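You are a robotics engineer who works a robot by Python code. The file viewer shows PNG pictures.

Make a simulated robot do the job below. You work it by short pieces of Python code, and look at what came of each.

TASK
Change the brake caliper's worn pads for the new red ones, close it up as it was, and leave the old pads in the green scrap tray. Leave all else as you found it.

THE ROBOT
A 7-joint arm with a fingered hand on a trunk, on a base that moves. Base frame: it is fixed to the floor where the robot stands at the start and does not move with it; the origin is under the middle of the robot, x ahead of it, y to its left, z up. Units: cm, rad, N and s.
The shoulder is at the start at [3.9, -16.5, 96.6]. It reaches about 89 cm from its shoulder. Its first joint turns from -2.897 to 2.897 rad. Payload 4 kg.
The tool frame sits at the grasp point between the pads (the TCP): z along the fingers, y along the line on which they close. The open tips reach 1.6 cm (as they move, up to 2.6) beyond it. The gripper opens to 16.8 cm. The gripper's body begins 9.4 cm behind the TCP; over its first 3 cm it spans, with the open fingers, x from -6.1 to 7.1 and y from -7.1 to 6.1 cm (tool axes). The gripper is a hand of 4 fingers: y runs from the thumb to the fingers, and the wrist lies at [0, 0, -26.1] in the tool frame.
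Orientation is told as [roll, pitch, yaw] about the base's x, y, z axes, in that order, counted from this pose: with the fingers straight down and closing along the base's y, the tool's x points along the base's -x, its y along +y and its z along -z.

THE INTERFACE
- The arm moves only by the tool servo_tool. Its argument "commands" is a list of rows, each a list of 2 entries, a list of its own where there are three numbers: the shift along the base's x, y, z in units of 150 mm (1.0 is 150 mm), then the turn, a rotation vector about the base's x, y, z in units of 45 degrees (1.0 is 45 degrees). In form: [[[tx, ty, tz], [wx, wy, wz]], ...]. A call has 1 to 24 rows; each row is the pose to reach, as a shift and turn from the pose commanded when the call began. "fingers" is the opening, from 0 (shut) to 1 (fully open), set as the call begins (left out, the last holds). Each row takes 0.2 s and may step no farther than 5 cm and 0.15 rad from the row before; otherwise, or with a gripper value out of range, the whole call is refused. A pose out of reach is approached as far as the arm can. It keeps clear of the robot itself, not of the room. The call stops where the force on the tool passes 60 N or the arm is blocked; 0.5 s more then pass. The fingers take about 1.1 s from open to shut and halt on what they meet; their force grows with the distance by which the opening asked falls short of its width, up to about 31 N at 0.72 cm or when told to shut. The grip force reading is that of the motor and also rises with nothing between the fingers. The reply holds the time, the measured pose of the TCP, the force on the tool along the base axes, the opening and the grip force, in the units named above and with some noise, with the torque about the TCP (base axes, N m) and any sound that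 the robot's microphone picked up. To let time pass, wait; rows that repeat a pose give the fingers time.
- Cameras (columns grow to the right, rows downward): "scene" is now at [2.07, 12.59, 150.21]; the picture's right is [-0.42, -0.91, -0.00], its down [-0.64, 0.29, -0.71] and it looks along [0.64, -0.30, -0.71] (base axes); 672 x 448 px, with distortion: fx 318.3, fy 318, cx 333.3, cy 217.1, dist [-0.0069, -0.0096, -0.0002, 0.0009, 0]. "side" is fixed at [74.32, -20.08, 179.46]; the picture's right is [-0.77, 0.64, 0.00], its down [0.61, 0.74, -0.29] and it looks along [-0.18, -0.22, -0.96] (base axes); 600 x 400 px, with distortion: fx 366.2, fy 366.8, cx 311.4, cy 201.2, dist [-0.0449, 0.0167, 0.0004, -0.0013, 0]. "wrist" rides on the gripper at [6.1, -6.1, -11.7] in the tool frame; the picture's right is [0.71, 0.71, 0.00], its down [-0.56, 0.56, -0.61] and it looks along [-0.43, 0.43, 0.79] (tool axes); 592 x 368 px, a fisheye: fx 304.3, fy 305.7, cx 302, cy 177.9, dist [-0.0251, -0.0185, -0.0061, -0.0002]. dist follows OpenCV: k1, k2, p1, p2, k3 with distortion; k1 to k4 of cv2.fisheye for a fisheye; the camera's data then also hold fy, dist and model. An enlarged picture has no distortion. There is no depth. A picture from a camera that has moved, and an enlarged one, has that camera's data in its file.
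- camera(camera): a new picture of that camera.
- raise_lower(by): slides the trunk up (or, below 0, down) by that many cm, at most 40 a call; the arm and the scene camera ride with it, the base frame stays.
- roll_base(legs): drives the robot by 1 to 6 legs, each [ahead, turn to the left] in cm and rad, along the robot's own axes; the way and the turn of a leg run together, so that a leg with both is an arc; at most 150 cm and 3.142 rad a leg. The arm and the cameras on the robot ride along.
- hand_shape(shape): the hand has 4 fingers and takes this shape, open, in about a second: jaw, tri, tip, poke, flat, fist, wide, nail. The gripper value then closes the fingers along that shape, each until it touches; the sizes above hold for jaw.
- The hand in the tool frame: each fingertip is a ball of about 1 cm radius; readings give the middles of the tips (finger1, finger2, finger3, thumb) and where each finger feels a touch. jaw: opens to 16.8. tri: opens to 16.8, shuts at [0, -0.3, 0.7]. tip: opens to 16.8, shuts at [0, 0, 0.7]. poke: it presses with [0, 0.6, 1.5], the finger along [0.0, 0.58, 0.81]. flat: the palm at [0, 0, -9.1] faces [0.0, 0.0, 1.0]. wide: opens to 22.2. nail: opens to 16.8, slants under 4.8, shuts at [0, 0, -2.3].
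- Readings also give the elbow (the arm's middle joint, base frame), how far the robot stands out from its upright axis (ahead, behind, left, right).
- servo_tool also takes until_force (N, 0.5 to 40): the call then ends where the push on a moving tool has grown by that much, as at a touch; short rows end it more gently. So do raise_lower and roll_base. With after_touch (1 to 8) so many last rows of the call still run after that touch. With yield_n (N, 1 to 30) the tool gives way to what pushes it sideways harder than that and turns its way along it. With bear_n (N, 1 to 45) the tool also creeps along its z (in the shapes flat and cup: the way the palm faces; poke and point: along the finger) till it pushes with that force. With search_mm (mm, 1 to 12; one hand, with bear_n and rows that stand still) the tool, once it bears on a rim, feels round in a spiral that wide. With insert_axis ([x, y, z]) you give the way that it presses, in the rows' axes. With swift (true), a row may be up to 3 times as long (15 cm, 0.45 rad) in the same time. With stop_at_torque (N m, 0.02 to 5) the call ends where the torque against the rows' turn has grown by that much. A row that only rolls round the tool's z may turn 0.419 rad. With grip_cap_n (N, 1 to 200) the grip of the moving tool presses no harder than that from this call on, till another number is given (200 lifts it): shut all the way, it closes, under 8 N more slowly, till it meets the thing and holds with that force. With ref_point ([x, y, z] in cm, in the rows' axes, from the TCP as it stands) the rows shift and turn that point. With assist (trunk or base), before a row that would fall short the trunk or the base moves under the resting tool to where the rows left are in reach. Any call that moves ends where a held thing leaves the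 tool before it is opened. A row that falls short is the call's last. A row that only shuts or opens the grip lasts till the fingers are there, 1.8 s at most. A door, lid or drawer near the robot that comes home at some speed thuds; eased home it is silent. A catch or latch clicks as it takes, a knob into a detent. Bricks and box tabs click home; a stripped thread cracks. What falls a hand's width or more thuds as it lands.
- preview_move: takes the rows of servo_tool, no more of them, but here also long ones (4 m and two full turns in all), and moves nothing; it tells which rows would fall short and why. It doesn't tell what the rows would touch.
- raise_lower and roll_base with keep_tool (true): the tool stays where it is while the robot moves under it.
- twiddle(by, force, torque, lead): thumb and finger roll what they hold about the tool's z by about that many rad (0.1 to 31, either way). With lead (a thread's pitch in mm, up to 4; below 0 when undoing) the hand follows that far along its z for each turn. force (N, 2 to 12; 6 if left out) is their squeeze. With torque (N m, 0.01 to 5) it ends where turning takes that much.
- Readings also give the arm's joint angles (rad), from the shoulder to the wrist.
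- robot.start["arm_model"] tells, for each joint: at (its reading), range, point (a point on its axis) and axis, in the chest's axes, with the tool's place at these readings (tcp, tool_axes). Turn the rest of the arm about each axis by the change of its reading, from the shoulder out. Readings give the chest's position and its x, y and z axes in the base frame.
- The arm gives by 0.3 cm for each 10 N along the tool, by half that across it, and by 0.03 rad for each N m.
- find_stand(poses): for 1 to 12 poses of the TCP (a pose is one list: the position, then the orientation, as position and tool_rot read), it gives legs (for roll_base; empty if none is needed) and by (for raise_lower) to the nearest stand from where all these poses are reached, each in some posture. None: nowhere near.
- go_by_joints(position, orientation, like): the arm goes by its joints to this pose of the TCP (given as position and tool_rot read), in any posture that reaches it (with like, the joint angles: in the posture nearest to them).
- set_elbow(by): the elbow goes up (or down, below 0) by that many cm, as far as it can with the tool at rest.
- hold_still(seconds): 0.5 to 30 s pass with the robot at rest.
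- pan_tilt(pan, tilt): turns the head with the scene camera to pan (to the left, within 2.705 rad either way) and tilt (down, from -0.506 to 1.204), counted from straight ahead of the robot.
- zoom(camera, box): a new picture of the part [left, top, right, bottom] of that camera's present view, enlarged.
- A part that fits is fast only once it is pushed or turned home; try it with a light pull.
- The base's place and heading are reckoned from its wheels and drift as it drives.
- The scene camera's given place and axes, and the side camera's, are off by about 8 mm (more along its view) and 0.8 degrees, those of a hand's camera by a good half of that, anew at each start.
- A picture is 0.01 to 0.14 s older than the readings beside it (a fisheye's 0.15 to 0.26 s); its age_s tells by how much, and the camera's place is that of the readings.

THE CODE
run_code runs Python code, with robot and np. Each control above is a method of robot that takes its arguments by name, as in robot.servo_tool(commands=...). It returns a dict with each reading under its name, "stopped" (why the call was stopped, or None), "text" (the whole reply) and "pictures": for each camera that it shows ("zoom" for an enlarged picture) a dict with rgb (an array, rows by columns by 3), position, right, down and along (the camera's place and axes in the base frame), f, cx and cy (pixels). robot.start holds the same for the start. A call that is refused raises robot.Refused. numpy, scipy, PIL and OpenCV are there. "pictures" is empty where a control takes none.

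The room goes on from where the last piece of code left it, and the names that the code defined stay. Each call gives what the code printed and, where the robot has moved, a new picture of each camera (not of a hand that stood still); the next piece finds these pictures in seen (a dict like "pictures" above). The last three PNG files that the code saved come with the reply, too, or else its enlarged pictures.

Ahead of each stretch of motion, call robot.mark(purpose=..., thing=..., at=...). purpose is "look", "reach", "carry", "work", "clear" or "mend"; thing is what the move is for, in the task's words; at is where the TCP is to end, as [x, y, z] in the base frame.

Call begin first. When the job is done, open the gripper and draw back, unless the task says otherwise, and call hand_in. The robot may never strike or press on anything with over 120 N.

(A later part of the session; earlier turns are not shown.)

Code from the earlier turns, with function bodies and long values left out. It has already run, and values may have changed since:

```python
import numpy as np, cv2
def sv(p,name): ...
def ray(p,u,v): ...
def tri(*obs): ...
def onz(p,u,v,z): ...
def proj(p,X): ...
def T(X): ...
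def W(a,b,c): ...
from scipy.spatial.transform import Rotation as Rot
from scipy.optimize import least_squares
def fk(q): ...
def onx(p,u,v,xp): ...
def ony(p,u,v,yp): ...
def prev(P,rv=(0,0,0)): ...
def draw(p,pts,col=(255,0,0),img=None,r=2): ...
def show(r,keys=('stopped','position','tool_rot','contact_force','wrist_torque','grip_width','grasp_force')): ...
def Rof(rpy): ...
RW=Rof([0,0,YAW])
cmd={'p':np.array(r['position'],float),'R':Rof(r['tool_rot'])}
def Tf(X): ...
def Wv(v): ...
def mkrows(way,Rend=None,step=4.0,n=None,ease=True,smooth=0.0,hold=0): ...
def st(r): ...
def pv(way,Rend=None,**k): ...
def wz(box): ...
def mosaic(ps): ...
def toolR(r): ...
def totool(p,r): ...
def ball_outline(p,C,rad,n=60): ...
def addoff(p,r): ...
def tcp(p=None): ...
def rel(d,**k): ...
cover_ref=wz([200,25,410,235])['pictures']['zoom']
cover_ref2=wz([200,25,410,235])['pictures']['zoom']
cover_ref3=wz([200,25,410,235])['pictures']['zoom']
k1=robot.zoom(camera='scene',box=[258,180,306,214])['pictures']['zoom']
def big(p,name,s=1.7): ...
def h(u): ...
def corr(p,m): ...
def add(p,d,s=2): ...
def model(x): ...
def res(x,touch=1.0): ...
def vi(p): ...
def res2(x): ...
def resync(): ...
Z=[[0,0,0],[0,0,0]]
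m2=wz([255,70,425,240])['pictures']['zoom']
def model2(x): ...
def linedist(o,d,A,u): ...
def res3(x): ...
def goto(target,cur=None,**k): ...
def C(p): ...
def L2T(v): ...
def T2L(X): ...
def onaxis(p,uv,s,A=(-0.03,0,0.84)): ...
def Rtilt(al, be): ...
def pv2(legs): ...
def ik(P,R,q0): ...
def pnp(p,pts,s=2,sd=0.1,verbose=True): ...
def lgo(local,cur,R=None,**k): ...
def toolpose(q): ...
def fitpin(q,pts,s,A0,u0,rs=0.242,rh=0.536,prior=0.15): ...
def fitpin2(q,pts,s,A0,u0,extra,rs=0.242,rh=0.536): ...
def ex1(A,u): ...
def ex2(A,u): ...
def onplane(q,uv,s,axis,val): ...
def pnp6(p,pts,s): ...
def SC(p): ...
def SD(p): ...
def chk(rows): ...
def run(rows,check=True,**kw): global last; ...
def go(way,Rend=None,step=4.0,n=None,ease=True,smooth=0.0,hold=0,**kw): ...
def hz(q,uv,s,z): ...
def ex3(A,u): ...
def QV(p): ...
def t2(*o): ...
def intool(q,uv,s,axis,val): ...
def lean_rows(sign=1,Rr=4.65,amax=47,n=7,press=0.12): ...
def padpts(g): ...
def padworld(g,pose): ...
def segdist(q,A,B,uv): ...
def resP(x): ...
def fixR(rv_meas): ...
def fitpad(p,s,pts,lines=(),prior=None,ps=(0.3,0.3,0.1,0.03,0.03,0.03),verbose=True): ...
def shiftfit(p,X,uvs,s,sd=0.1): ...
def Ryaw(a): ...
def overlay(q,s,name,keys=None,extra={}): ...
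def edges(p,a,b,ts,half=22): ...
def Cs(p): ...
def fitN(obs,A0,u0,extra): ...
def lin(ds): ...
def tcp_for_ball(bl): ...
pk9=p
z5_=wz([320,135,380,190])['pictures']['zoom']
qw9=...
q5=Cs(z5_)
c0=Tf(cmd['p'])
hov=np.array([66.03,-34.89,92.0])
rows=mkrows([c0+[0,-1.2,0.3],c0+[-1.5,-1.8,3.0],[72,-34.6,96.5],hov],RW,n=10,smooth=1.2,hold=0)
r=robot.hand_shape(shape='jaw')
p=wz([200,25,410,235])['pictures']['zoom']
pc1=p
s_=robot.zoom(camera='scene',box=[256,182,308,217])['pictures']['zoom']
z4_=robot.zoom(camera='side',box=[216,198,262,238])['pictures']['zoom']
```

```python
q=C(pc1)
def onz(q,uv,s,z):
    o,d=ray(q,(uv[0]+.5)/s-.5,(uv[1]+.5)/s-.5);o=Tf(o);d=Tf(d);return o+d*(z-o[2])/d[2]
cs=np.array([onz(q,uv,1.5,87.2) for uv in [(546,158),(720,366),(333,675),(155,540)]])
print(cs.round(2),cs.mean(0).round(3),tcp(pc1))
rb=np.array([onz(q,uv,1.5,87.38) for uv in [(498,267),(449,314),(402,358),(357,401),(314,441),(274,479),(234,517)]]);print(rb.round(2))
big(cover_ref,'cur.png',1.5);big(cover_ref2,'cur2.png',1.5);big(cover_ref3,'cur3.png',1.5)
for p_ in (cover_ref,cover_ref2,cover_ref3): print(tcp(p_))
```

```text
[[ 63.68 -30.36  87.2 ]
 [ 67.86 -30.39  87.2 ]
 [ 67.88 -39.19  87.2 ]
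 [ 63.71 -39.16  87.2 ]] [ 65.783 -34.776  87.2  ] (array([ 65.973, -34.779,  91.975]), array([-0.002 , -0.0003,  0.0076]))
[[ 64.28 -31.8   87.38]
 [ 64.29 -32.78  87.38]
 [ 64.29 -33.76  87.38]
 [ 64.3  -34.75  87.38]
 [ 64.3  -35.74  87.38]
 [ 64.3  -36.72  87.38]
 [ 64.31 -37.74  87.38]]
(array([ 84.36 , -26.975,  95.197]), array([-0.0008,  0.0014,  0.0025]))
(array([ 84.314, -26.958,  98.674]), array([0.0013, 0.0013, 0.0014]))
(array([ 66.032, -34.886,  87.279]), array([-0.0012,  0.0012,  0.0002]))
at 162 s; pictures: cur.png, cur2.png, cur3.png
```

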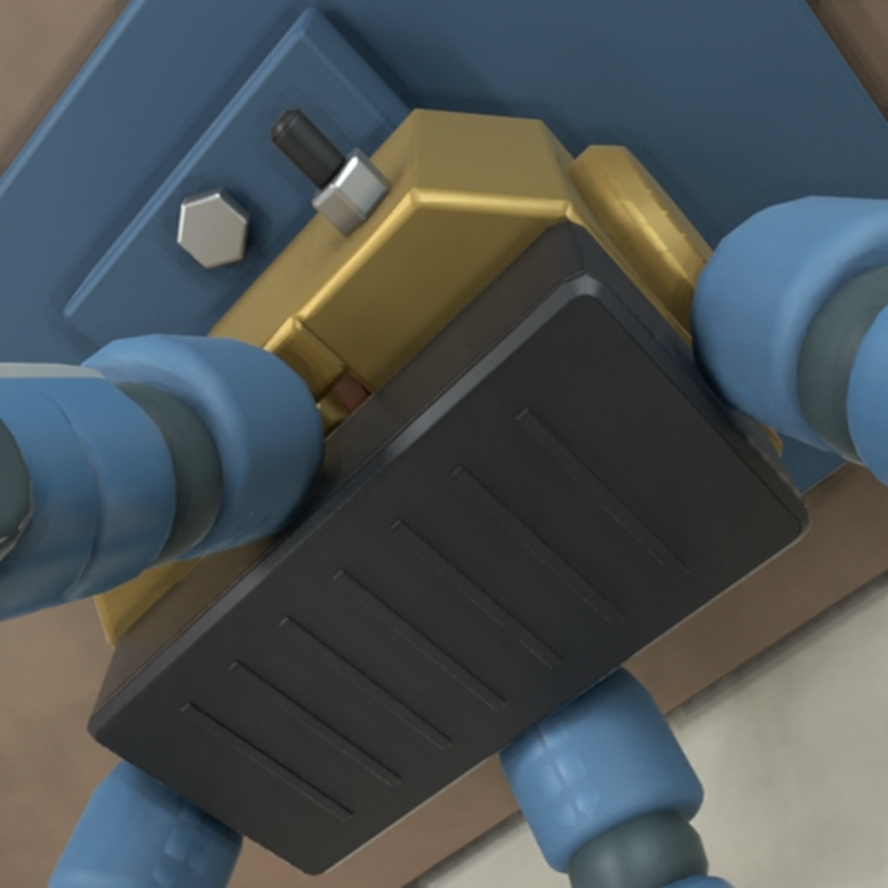

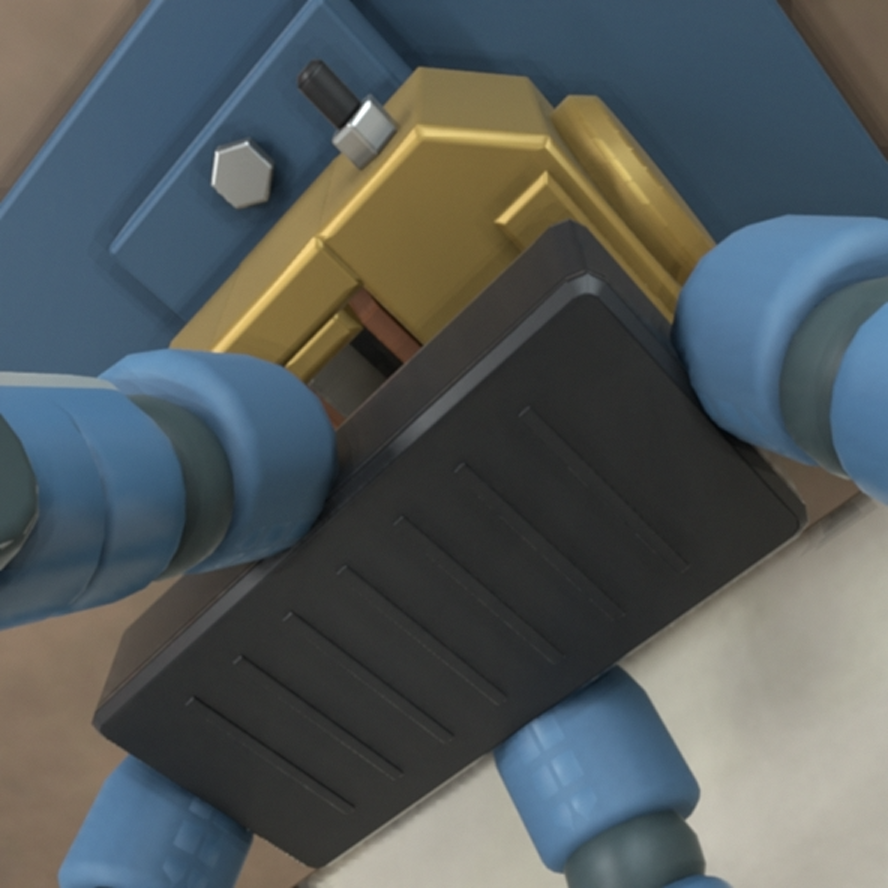

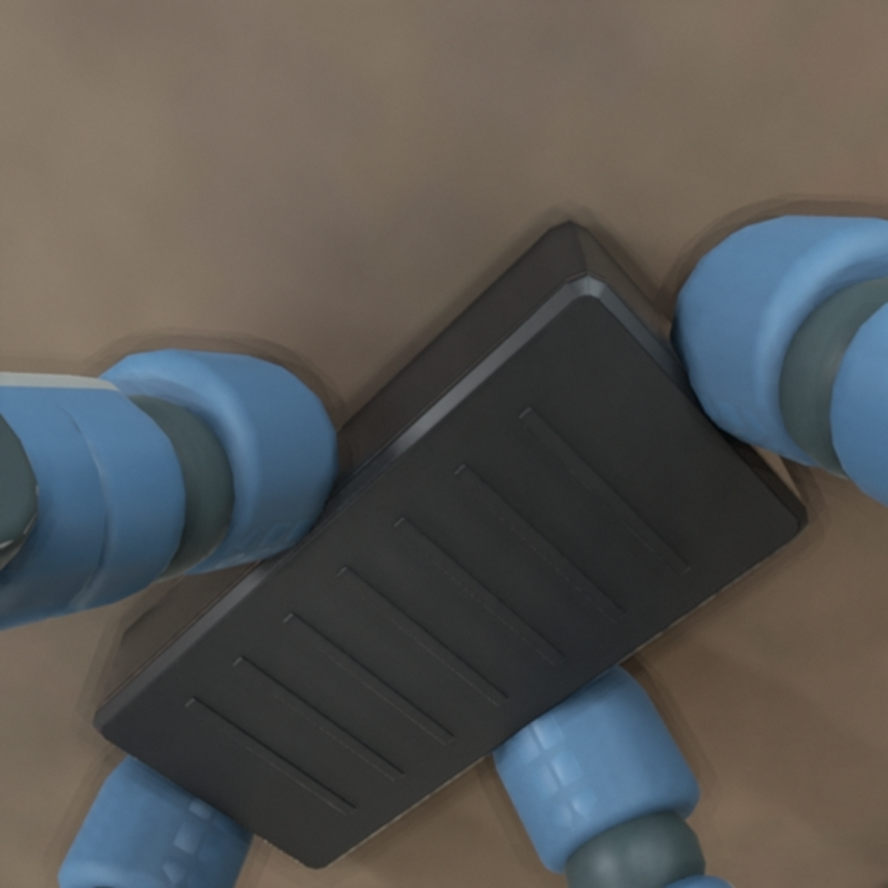

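```python
r=go([[65.92,-34.89,87.42]],Rend=Ryaw(-0.004)@RW,n=5,hold=1,fingers=0.70)
print(tcp())
r=run([Z],fingers=0,grip_cap_n=14)
print({k:r[k] for k in r if 'tip' in k or 'touch' in k})
p=wz([200,25,410,235])['pictures']['zoom']; pc2=p
big(p,'cur.png',1.5)
```

```text
t 163.4 stop: None | T [ 65.87 -34.9   87.26] cmd [ 65.92 -34.89  87.42] rot [-0.001 -0.002 -0.002] F [-0.3  0.  -0.9] M [ 0.   -0.04 -0.01] w 11.95 g 0.1
    joints allow a turn about the tool's z of : [3.316, -2.967]
(array([ 65.812, -34.903,  87.432]), array([-0.0027,  0.0008, -0.0021]))
t 167.0 stop: None | T [ 65.87 -34.9   87.26] cmd [ 65.92 -34.89  87.42] rot [-0.001 -0.002 -0.002] F [ 0.3  0.7 -0.5] M [-0.04  0.02  0.  ] w 5.69 g 14.2
    mean force : [0.09, 0.07, -0.03]
    touch : [[4.59, 0.09, 0.62], [0.06, 2.17, 0.59], [-4.47, -0.06, 0.62], [0.02, -2.21, 0.58]]
    joints allow a turn about the tool's z of : [3.316, -2.967]
{'fingertips': [[5.21, -0.02, 0.58], [0.06, 2.93, 0.63], [-5.22, -0.03, 0.64], [-0.07, -2.85, 0.65]], 'touch': [[4.59, 0.09, 0.62], [0.06, 2.17, 0.59], [-4.47, -0.06, 0.62], [0.02, -2.21, 0.58]]}
at 167 s; pictures: scene, wrist, side, cur.png
```

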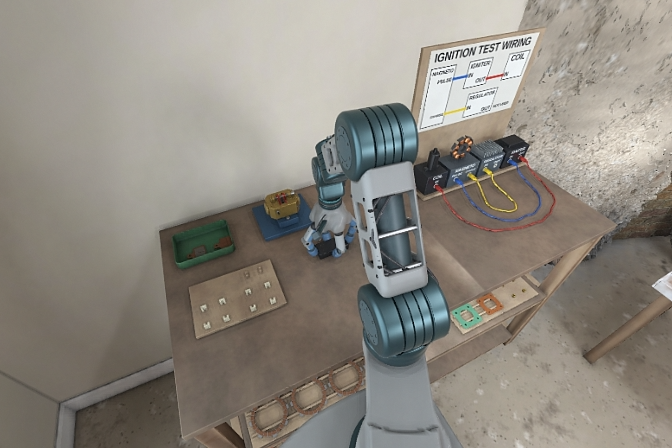

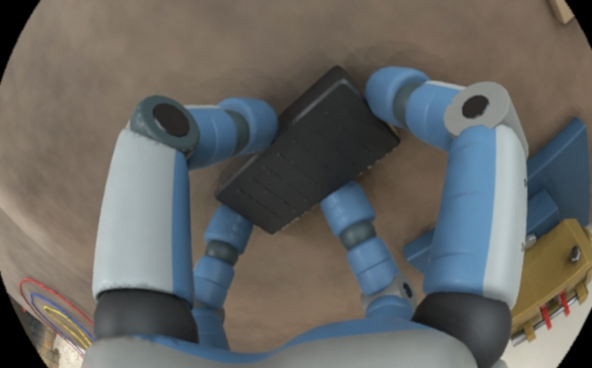

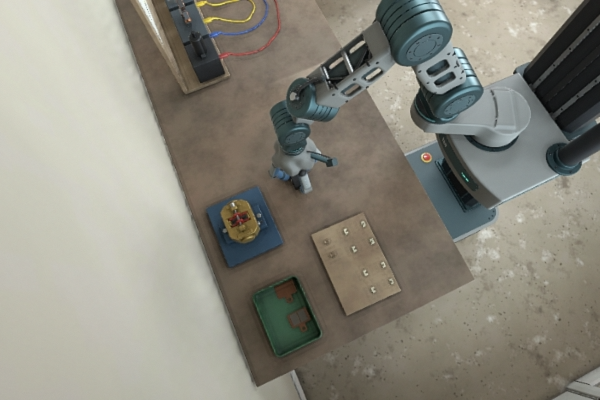

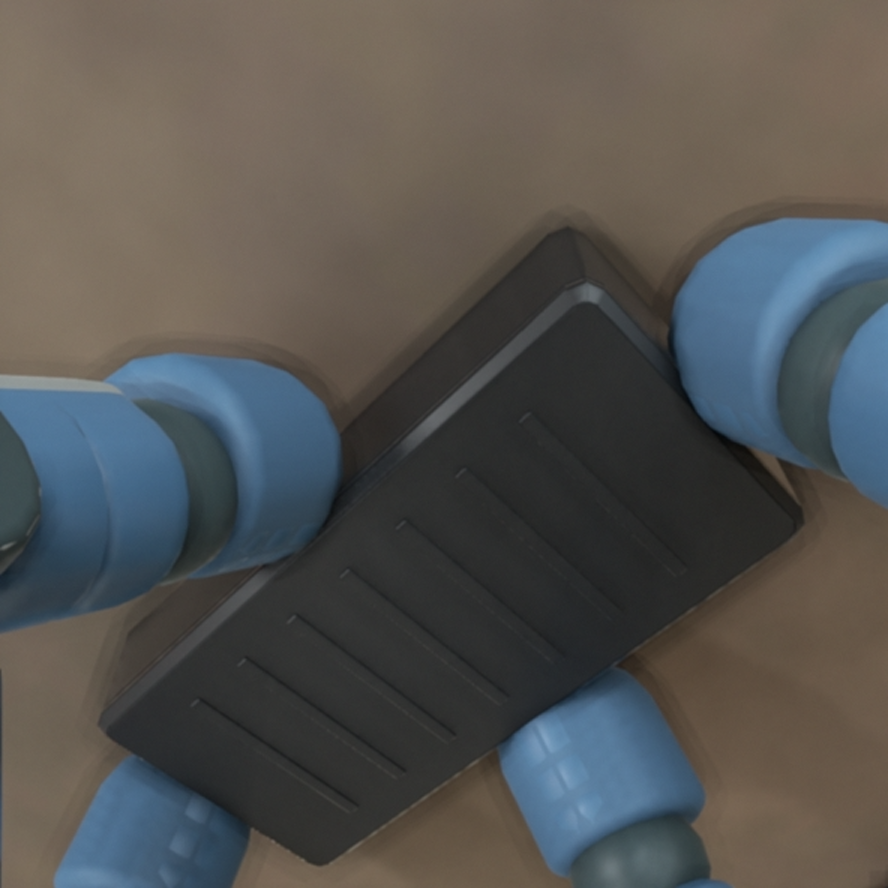

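```python
robot.mark(purpose='carry',thing='cover',at=list(Wv([84.28,-26.98,95.3])))
r=go([[66.3,-34.7,91.0],[72.5,-31.5,98.3],[82.5,-27.3,99.2],[84.27,-27.03,97.8]],Rend=Ryaw(0.002)@RW,step=3.5,smooth=2.5,hold=2)
print({k:r[k] for k in r if 'tip' in k or 'touch' in k}); print(tcp())
p=wz([200,25,410,235])['pictures']['zoom']; pc3=p
big(p,'cur.png',2)
s_=robot.zoom(camera='scene',box=[252,172,316,216])['pictures']['zoom']; sk11=s_
big(s_,'cur2.png',2)
```

```text
t 169.6 stop: None | T [ 84.22 -26.98  97.84] cmd [ 84.27 -27.03  97.8 ] rot [-0.005  0.004  0.009] F [ 0.5 -0.3  0.4] M [0.01 0.01 0.01] w 5.69 g 13.8
    mean force : [0.37, -0.03, -0.19]
    touch : [[4.6, -0.06, 0.59], [-0.02, 2.23, 0.56], [-4.53, -0.07, 0.67], [-0.02, -2.22, 0.59]]
    joints allow a turn about the tool's z of : [3.491, -3.316]
{'fingertips': [[5.21, -0.02, 0.58], [0.06, 2.93, 0.63], [-5.22, -0.03, 0.64], [-0.07, -2.85, 0.65]], 'touch': [[4.6, -0.06, 0.59], [-0.02, 2.23, 0.56], [-4.53, -0.07, 0.67], [-0.02, -2.22, 0.59]]}
(array([ 84.241, -26.929,  97.976]), array([0.0027, 0.0045, 0.0065]))
at 170 s; pictures: scene, wrist, side, cur.png, cur2.png
```

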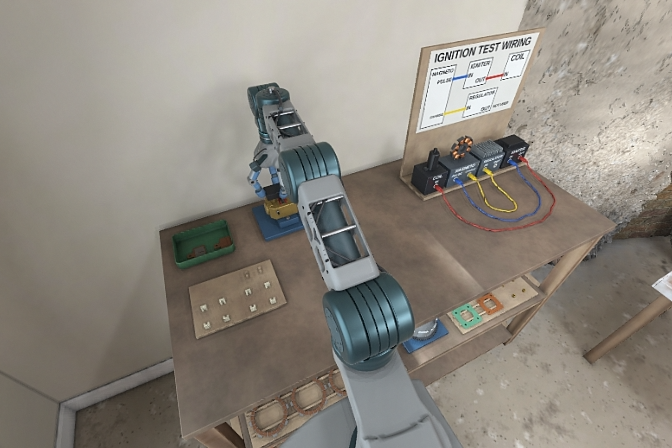

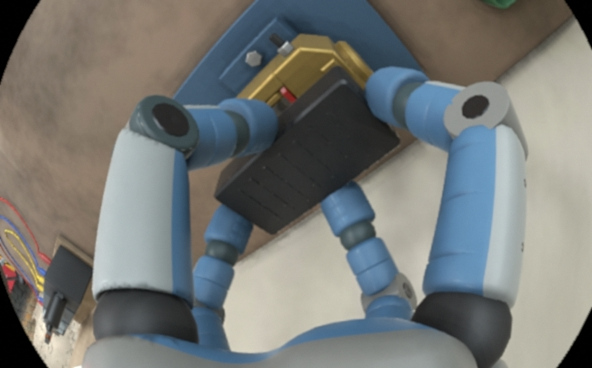

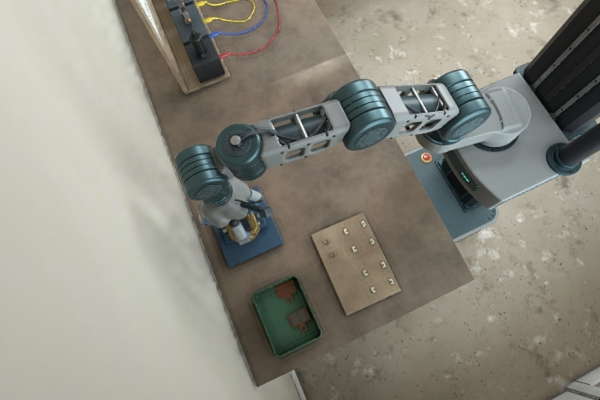

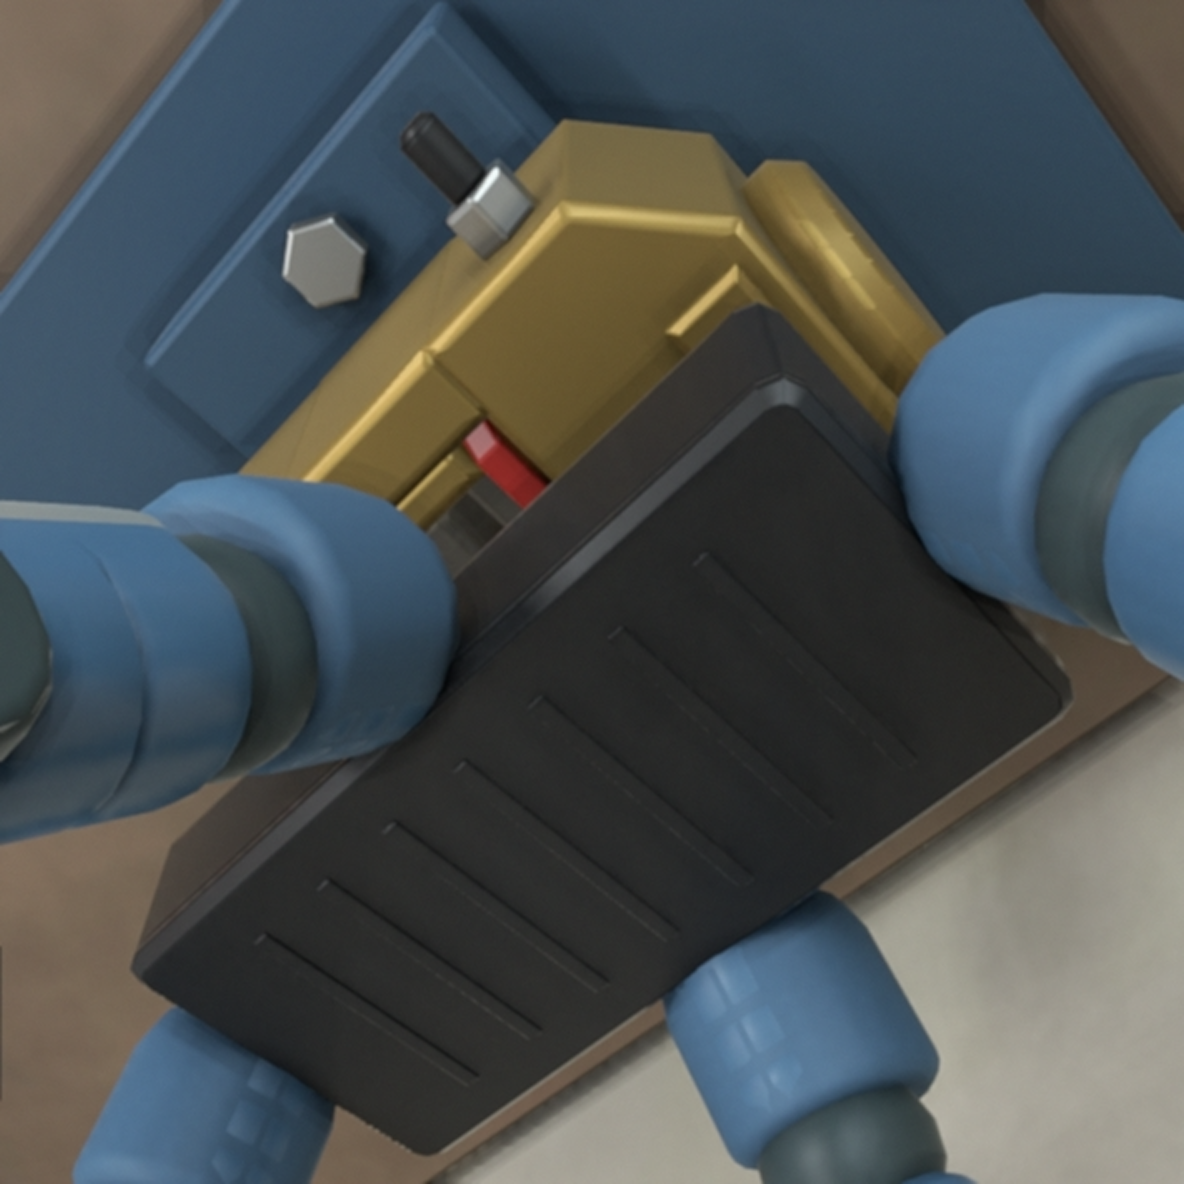

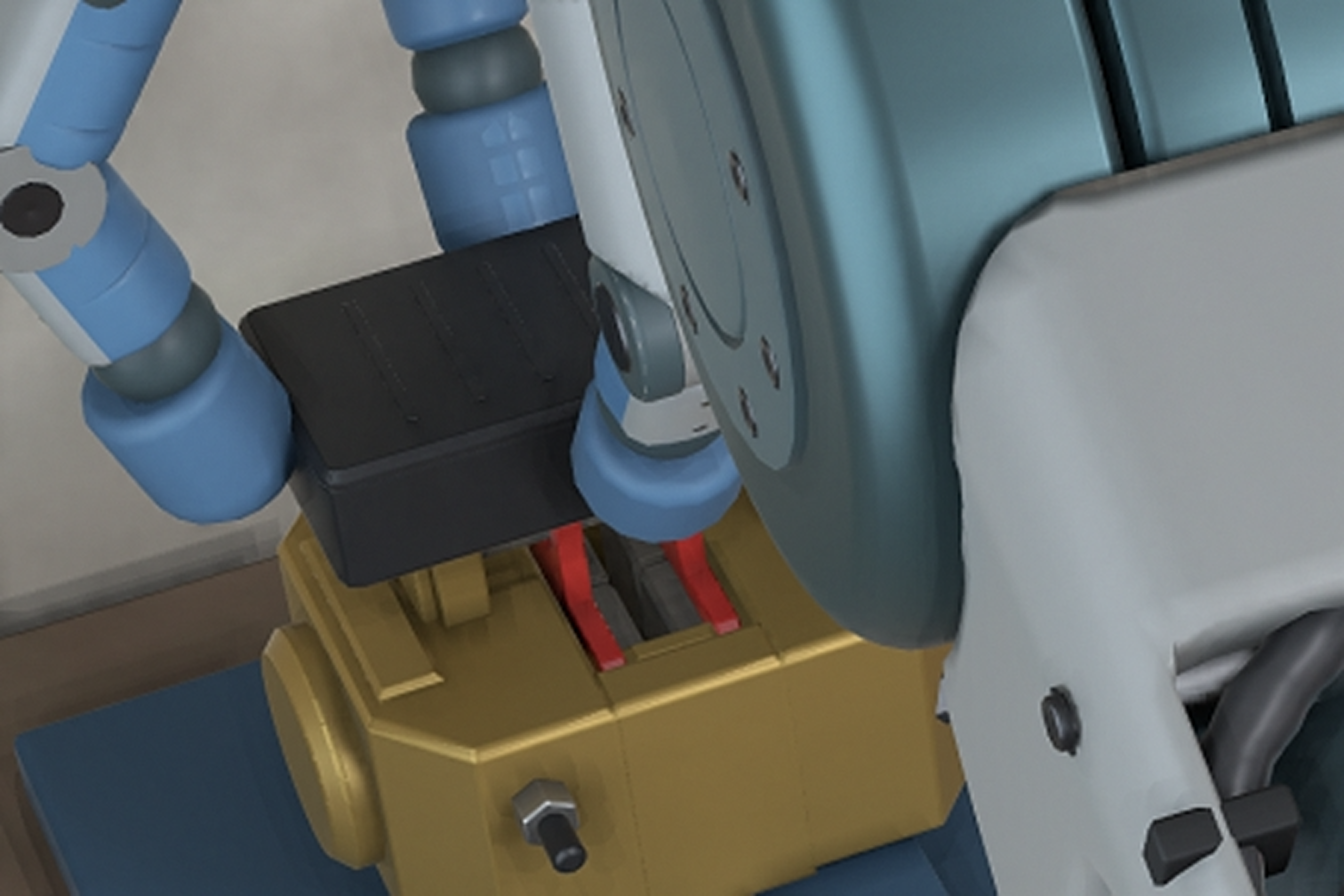

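```python
qa=pnp(cover_ref,dict(tnL=(414,195),tcL=(567,207),snL=(296,317),bolt=(213,228),pnL=(352,370)),s=1.5,sd=0.12)
qb=pnp(cover_ref2,dict(tnL=(421,131),tcL=(547,142),snL=(319,238),gLa=(546,172),gLb=(497,222),bolt=(241,173),pnL=(362,285)),s=1.5,sd=0.12)
qc=pnp(pc3,dict(tnL=(563,210),tcL=(738,228),snL=(425,355),gLa=(737,266),gLb=(669,333),pnL=(484,414),bolt=(324,261)),s=2,sd=0.12)
fa=[(522,414),(456,472),(395,525),(338,574),(284,621),(234,665),(186,707),(585,279),(808,524),(316,874),(89,729)]
fb=[(525,411),(459,468),(398,521),(342,570),(288,617),(238,660),(190,702),(585,277),(806,520),(317,867),(93,722)]
fc=[(700,558),(614,632),(536,701),(459,766),(389,826),(323,884),(259,938),(783,381),(1071,699),(428,1155),(133,968)]
zs=[2.15]*7+[1.97]*4
Xc=np.array([onplane(qa,uv,1.5,2,z) for uv,z in zip(fa,zs)]); print(Xc[7:],Xc[7:].mean(0))
def fitcov(q,f,s):
    uv=(np.array(f,float)+.5)/s-.5
    def g(x):
        X=Xc@Rot.from_rotvec([x[4],x[5],x[3]]).as_matrix().T+x[:3]
        return np.r_[(proj(q,np.array([Wv(L2T(v)) for v in X]))-uv).ravel(),x[4:]/0.01]
    so=least_squares(g,np.zeros(6),loss='soft_l1');print(so.x.round(3),np.abs(so.fun).max().round(1));return so.x
xb=fitcov(qb,fb,1.5); xc=fitcov(qc,fc,2)
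```

```text
shift [0.119 0.011 0.055] TCP [ 84.479 -26.964  95.252] local [ 0.193 -0.032  2.017] res [ 0.6 -0.   0.6  0.6  0.3  0.7 -0.4  0.1 -2.1 -2.7]
shift [ 0.094 -0.036 -0.28 ] TCP [ 84.408 -26.994  98.394] local [ 0.122 -0.061  5.159] res [-0.8 -0.1  0.7 -0.1  0.3  0.5 -1.3  1.3 -0.5 -0.7  0.7  0.6  1.  -2.4]
shift [ 0.02   0.061 -0.169] TCP [ 84.261 -26.868  97.807] local [-0.024  0.066  4.572] res [ 0.6  0.3  0.3 -0.8  0.9 -0.1 -1.9  2.  -0.7 -0.1  1.2 -0.9 -1.   0. ]
[[-2.088  4.406  1.97 ]
 [ 2.093  4.417  1.97 ]
 [ 2.148 -4.518  1.97 ]
 [-2.091 -4.464  1.97 ]] [ 0.0155  -0.03975  1.97   ]
[-0.033 -0.033  2.988 -0.004  0.001  0.004] 1.2
[-0.077  0.026  2.287  0.002  0.003  0.01 ] 1.0
at 170 s; pictures: none, as the robot has not moved
```

```python
robot.mark(purpose='work',thing='cover',at=list(Wv([84.33,-27.06,95.2])))
ds=[[0.06,-0.03,-z] for z in (0.5,1.0,1.5,1.85,2.1,2.3,2.5,2.7,2.9,3.05,3.2,3.2)]
r=run(lin(ds),until_force=12)
print({k:r[k] for k in r if 'tip' in k or 'touch' in k}); print(tcp())
p=wz([200,25,410,235])['pictures']['zoom']; pc4=p
big(p,'cur.png',1.5)
s_=robot.zoom(camera='scene',box=[252,178,310,218])['pictures']['zoom']; sk12=s_
big(s_,'cur2.png',2)
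```

```text
t 172.3 stop: stopped in row 11: the force on the tool changed by as much as was asked; the commanded pose now lies on the row's line, as far along as the tool got | T [ 84.41 -26.87  95.45] cmd [ 84.29 -26.9   95.48] rot [0.005 0.001 0.006] F [-3.1  0.1  2.3] M [-0.04 -0.05 -0.01] w 5.67 g 13.8
    touch : [[4.6, 0.03, 0.56], [0.05, 2.17, 0.65], [-4.59, -0.02, 0.56], [0.03, -2.13, 0.62]]
    joints allow a turn about the tool's z of : [3.665, -3.491]
    heard : snap
    stopped in row 11 : the force on the tool changed by as much as was asked; the commanded pose now lies on the row's line, as far along as the tool got
{'fingertips': [[5.21, -0.02, 0.58], [0.01, 2.81, 0.65], [-5.22, -0.03, 0.64], [-0.07, -2.85, 0.65]], 'touch': [[4.6, 0.03, 0.56], [0.05, 2.17, 0.65], [-4.59, -0.02, 0.56], [0.03, -2.13, 0.62]]}
(array([ 84.173, -26.925,  95.503]), array([-0.0005, -0.0049,  0.008 ]))
at 172 s; pictures: scene, wrist, side, cur.png, cur2.png
```

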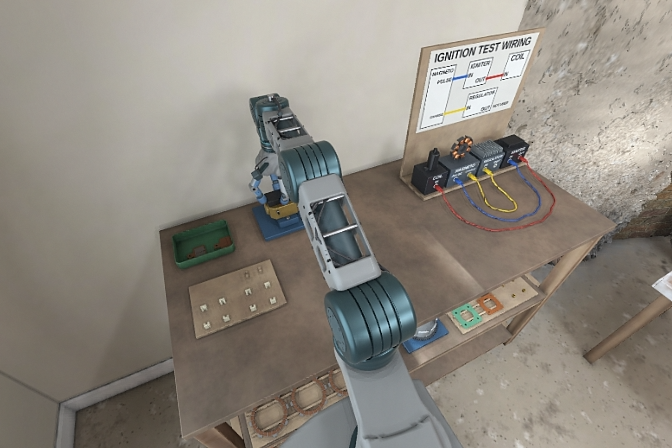

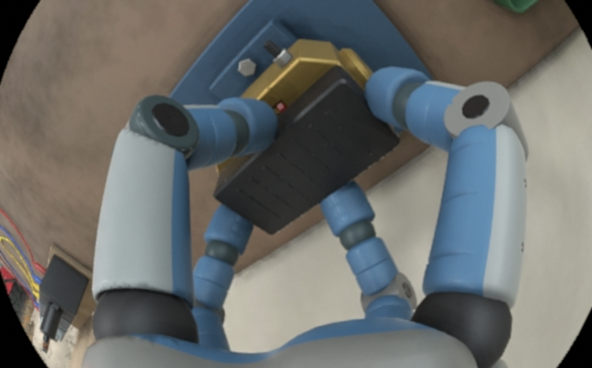

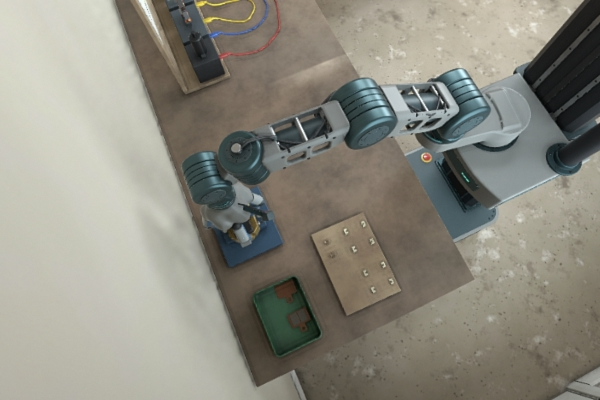

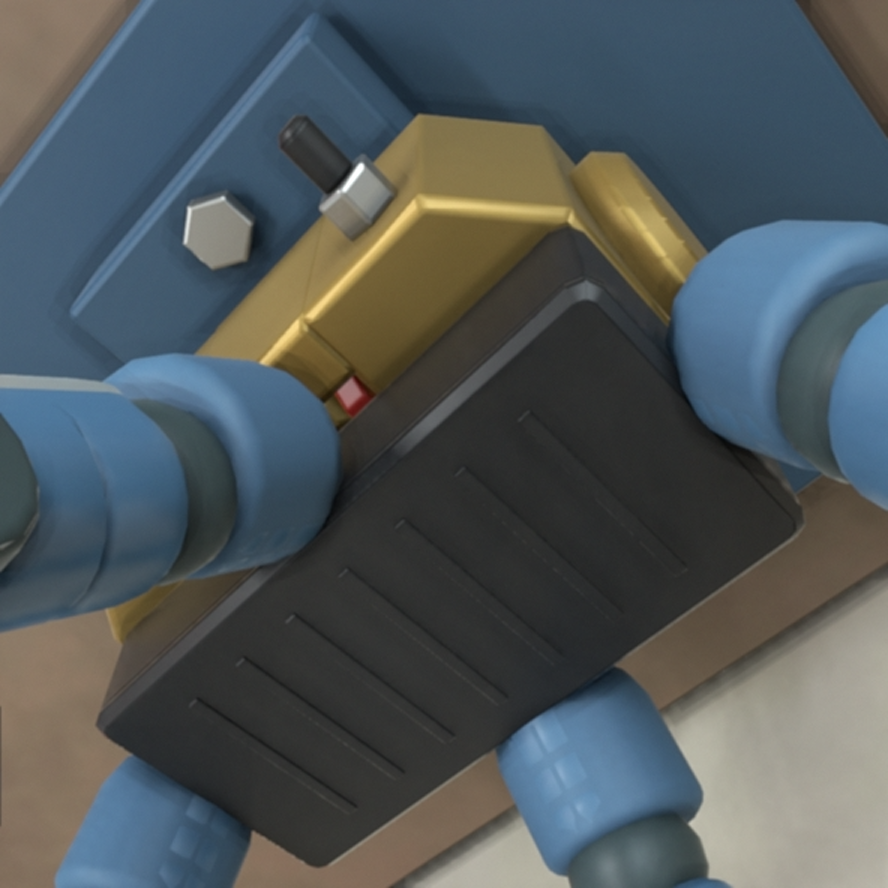

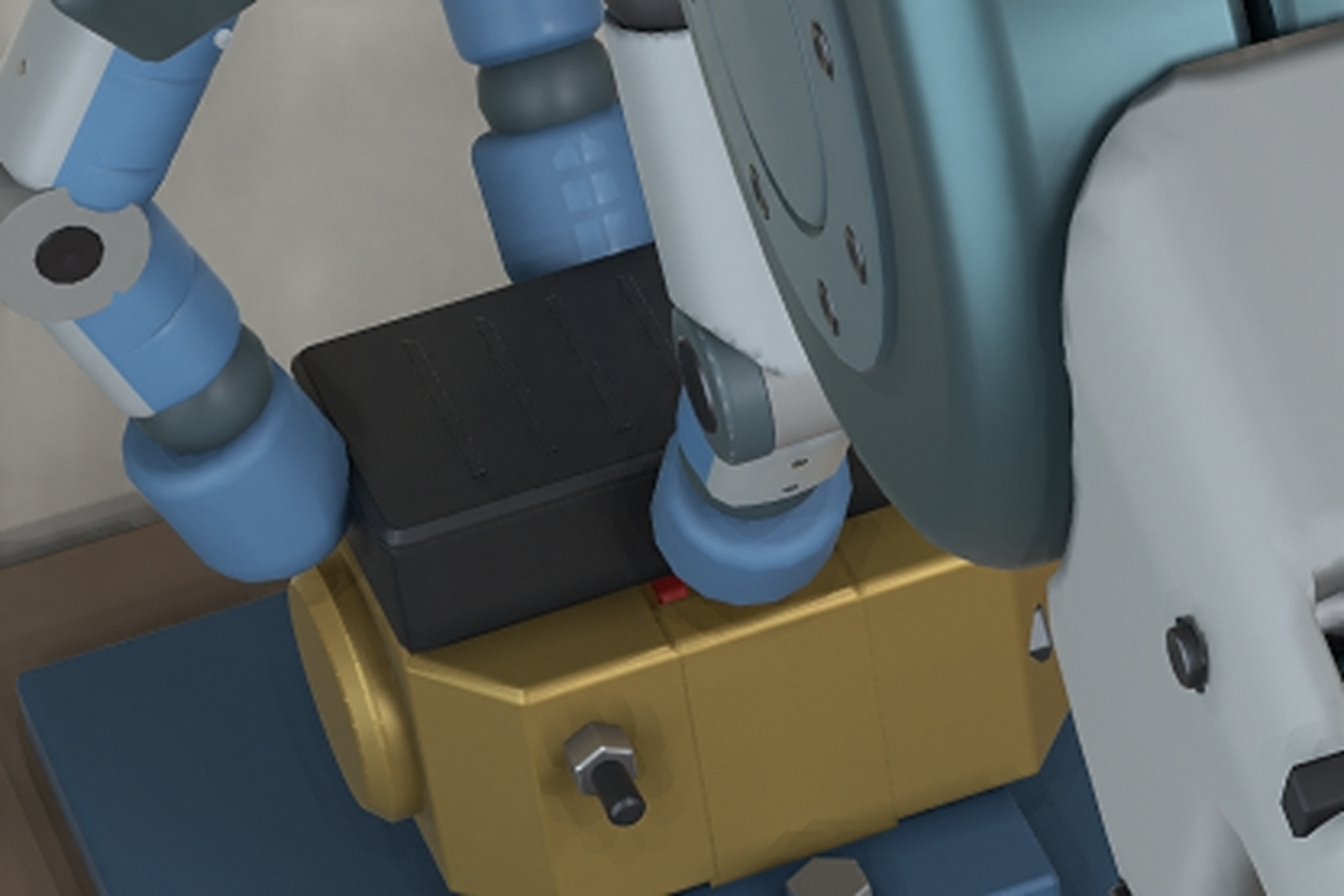

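```python
robot.mark(purpose='work',thing='cover',at=list(Wv(Tf(cmd['p'])+[0,0,0.18])))
r=run(lin([[-0.03,0,0.1],[-0.04,0,0.19],[-0.04,0,0.19],[-0.04,0,0.19]]))
print({k:r[k] for k in r if 'tip' in k or 'touch' in k}); print(tcp())
p=wz([200,25,410,235])['pictures']['zoom']; pc5=p
big(p,'cur.png',1.5)
```

```text
t 173.2 stop: None | T [ 84.41 -26.87  95.47] cmd [ 84.25 -26.9   95.67] rot [-0.002  0.001  0.008] F [-0.2  0.4 -3.4] M [-0.09 -0.06  0.01] w 5.67 g 14.2
    mean force : [-0.29, 0.41, -1.94]
    touch : [[4.61, 0.04, 0.64], [-0.06, 2.21, 0.59], [-4.51, 0.0, 0.58], [-0.03, -2.14, 0.57]]
    joints allow a turn about the tool's z of : [3.665, -3.491]
{'fingertips': [[5.21, -0.02, 0.58], [0.01, 2.81, 0.65], [-5.22, -0.03, 0.64], [-0.07, -2.85, 0.65]], 'touch': [[4.61, 0.04, 0.64], [-0.06, 2.21, 0.59], [-4.51, 0.0, 0.58], [-0.03, -2.14, 0.57]]}
(array([ 84.227, -27.033,  95.546]), array([0.0015, 0.0025, 0.0052]))
at 173 s; pictures: scene, wrist, side, cur.png
```

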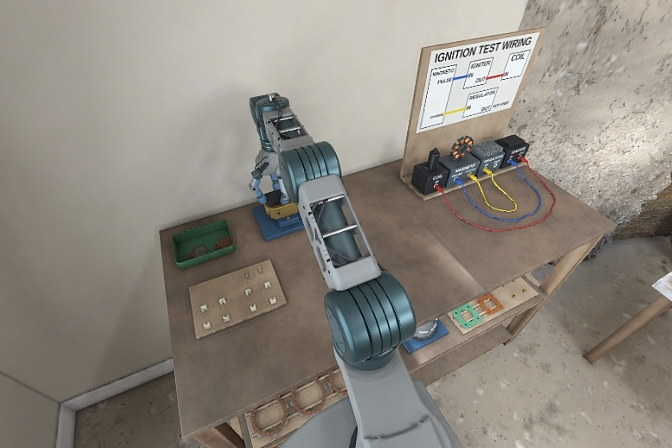

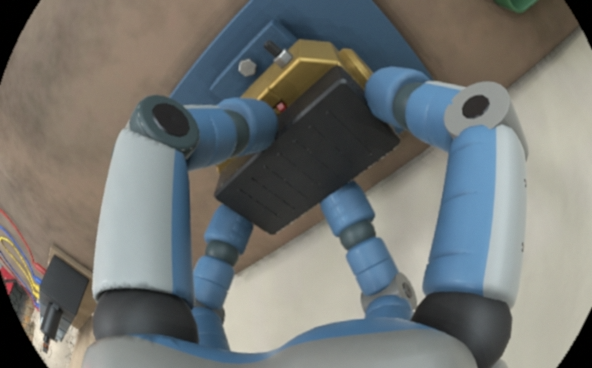

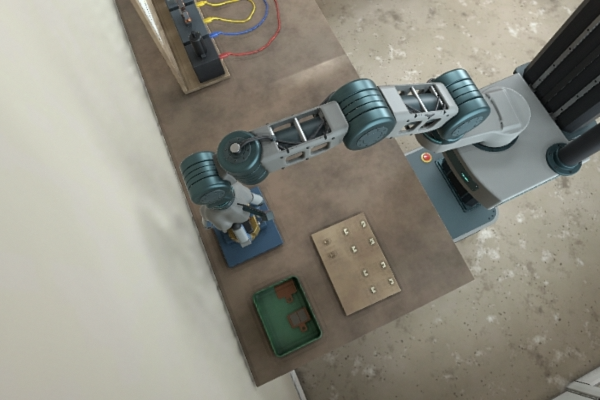

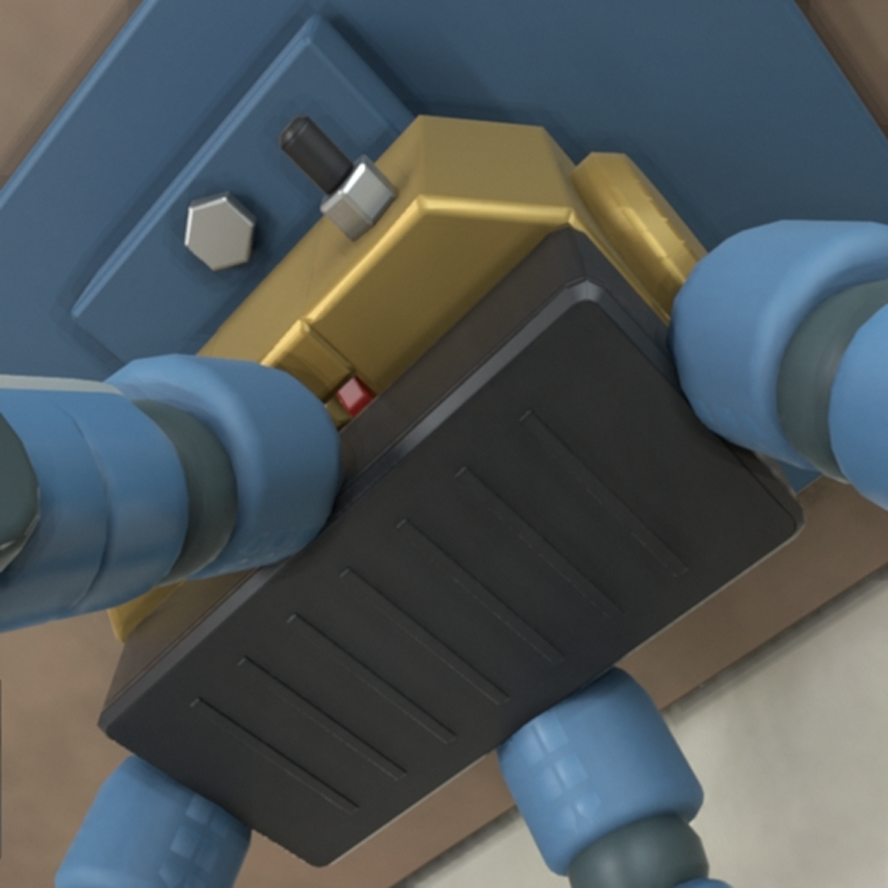

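```python
endp=np.array([64,-30,108.])
robot.mark(purpose='clear',thing='cover',at=list(Wv(endp)))
c0=Tf(cmd['p'])
rows_=mkrows([c0+[-0.2,0,3.8],[78,-28,104],endp],step=4,smooth=2.0,hold=1)
print(robot.preview_move(commands=rows_)['text'])
r=run([Z],fingers=0.8)
print({k:r[k] for k in r if 'tip' in k or 'touch' in k})
assert 'touch' not in r or all(t is None for t in r['touch'])
assert min(np.hypot(t[0],t[1]) for t in r['fingertips'])>6.3
r=run(rows_)
a1=robot.zoom(camera='scene',box=[246,180,322,232])['pictures']['zoom']; big(a1,'cur.png',2)
a2=robot.zoom(camera='side',box=[200,180,410,365])['pictures']['zoom']; big(a2,'cur2.png',2)
a3=robot.zoom(camera='side',box=[245,270,335,362])['pictures']['zoom']; big(a3,'cur3.png',2)
```

```text
every row is in reach
fingertips at the last pose, as now bent (base frame): [[55.1, -40.9, 107.2], [56.5, -46.7, 107.2], [52.5, -51.0, 107.2], [51.0, -45.2, 107.2]]
t 174.8 stop: None | T [ 84.32 -26.83  95.5 ] cmd [ 84.25 -26.9   95.67] rot [-0.004  0.003  0.008] F [-0.2  0.   0.7] M [ 0.01 -0.02  0.03] w 13.54 g 0.0
    mean force : [-0.08, 0.05, -0.82]
    joints allow a turn about the tool's z of : [3.665, -3.491]
{'fingertips': [[7.8, -0.02, 0.66], [-0.03, 7.57, 0.7], [-7.71, 0.0, 0.69], [-0.07, -7.64, 0.72]]}
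t 177.0 stop: None | T [ 63.95 -30.09 107.84] cmd [ 64. -30. 108.] rot [-0.002  0.003  0.008] F [-0.2  0.1  0.6] M [-0.01 -0.01 -0.02] w 13.49 g 0.0
    joints allow a turn about the tool's z of : [3.316, -3.142]
at 177 s; pictures: scene, wrist, side, cur.png, cur2.png, cur3.png
```

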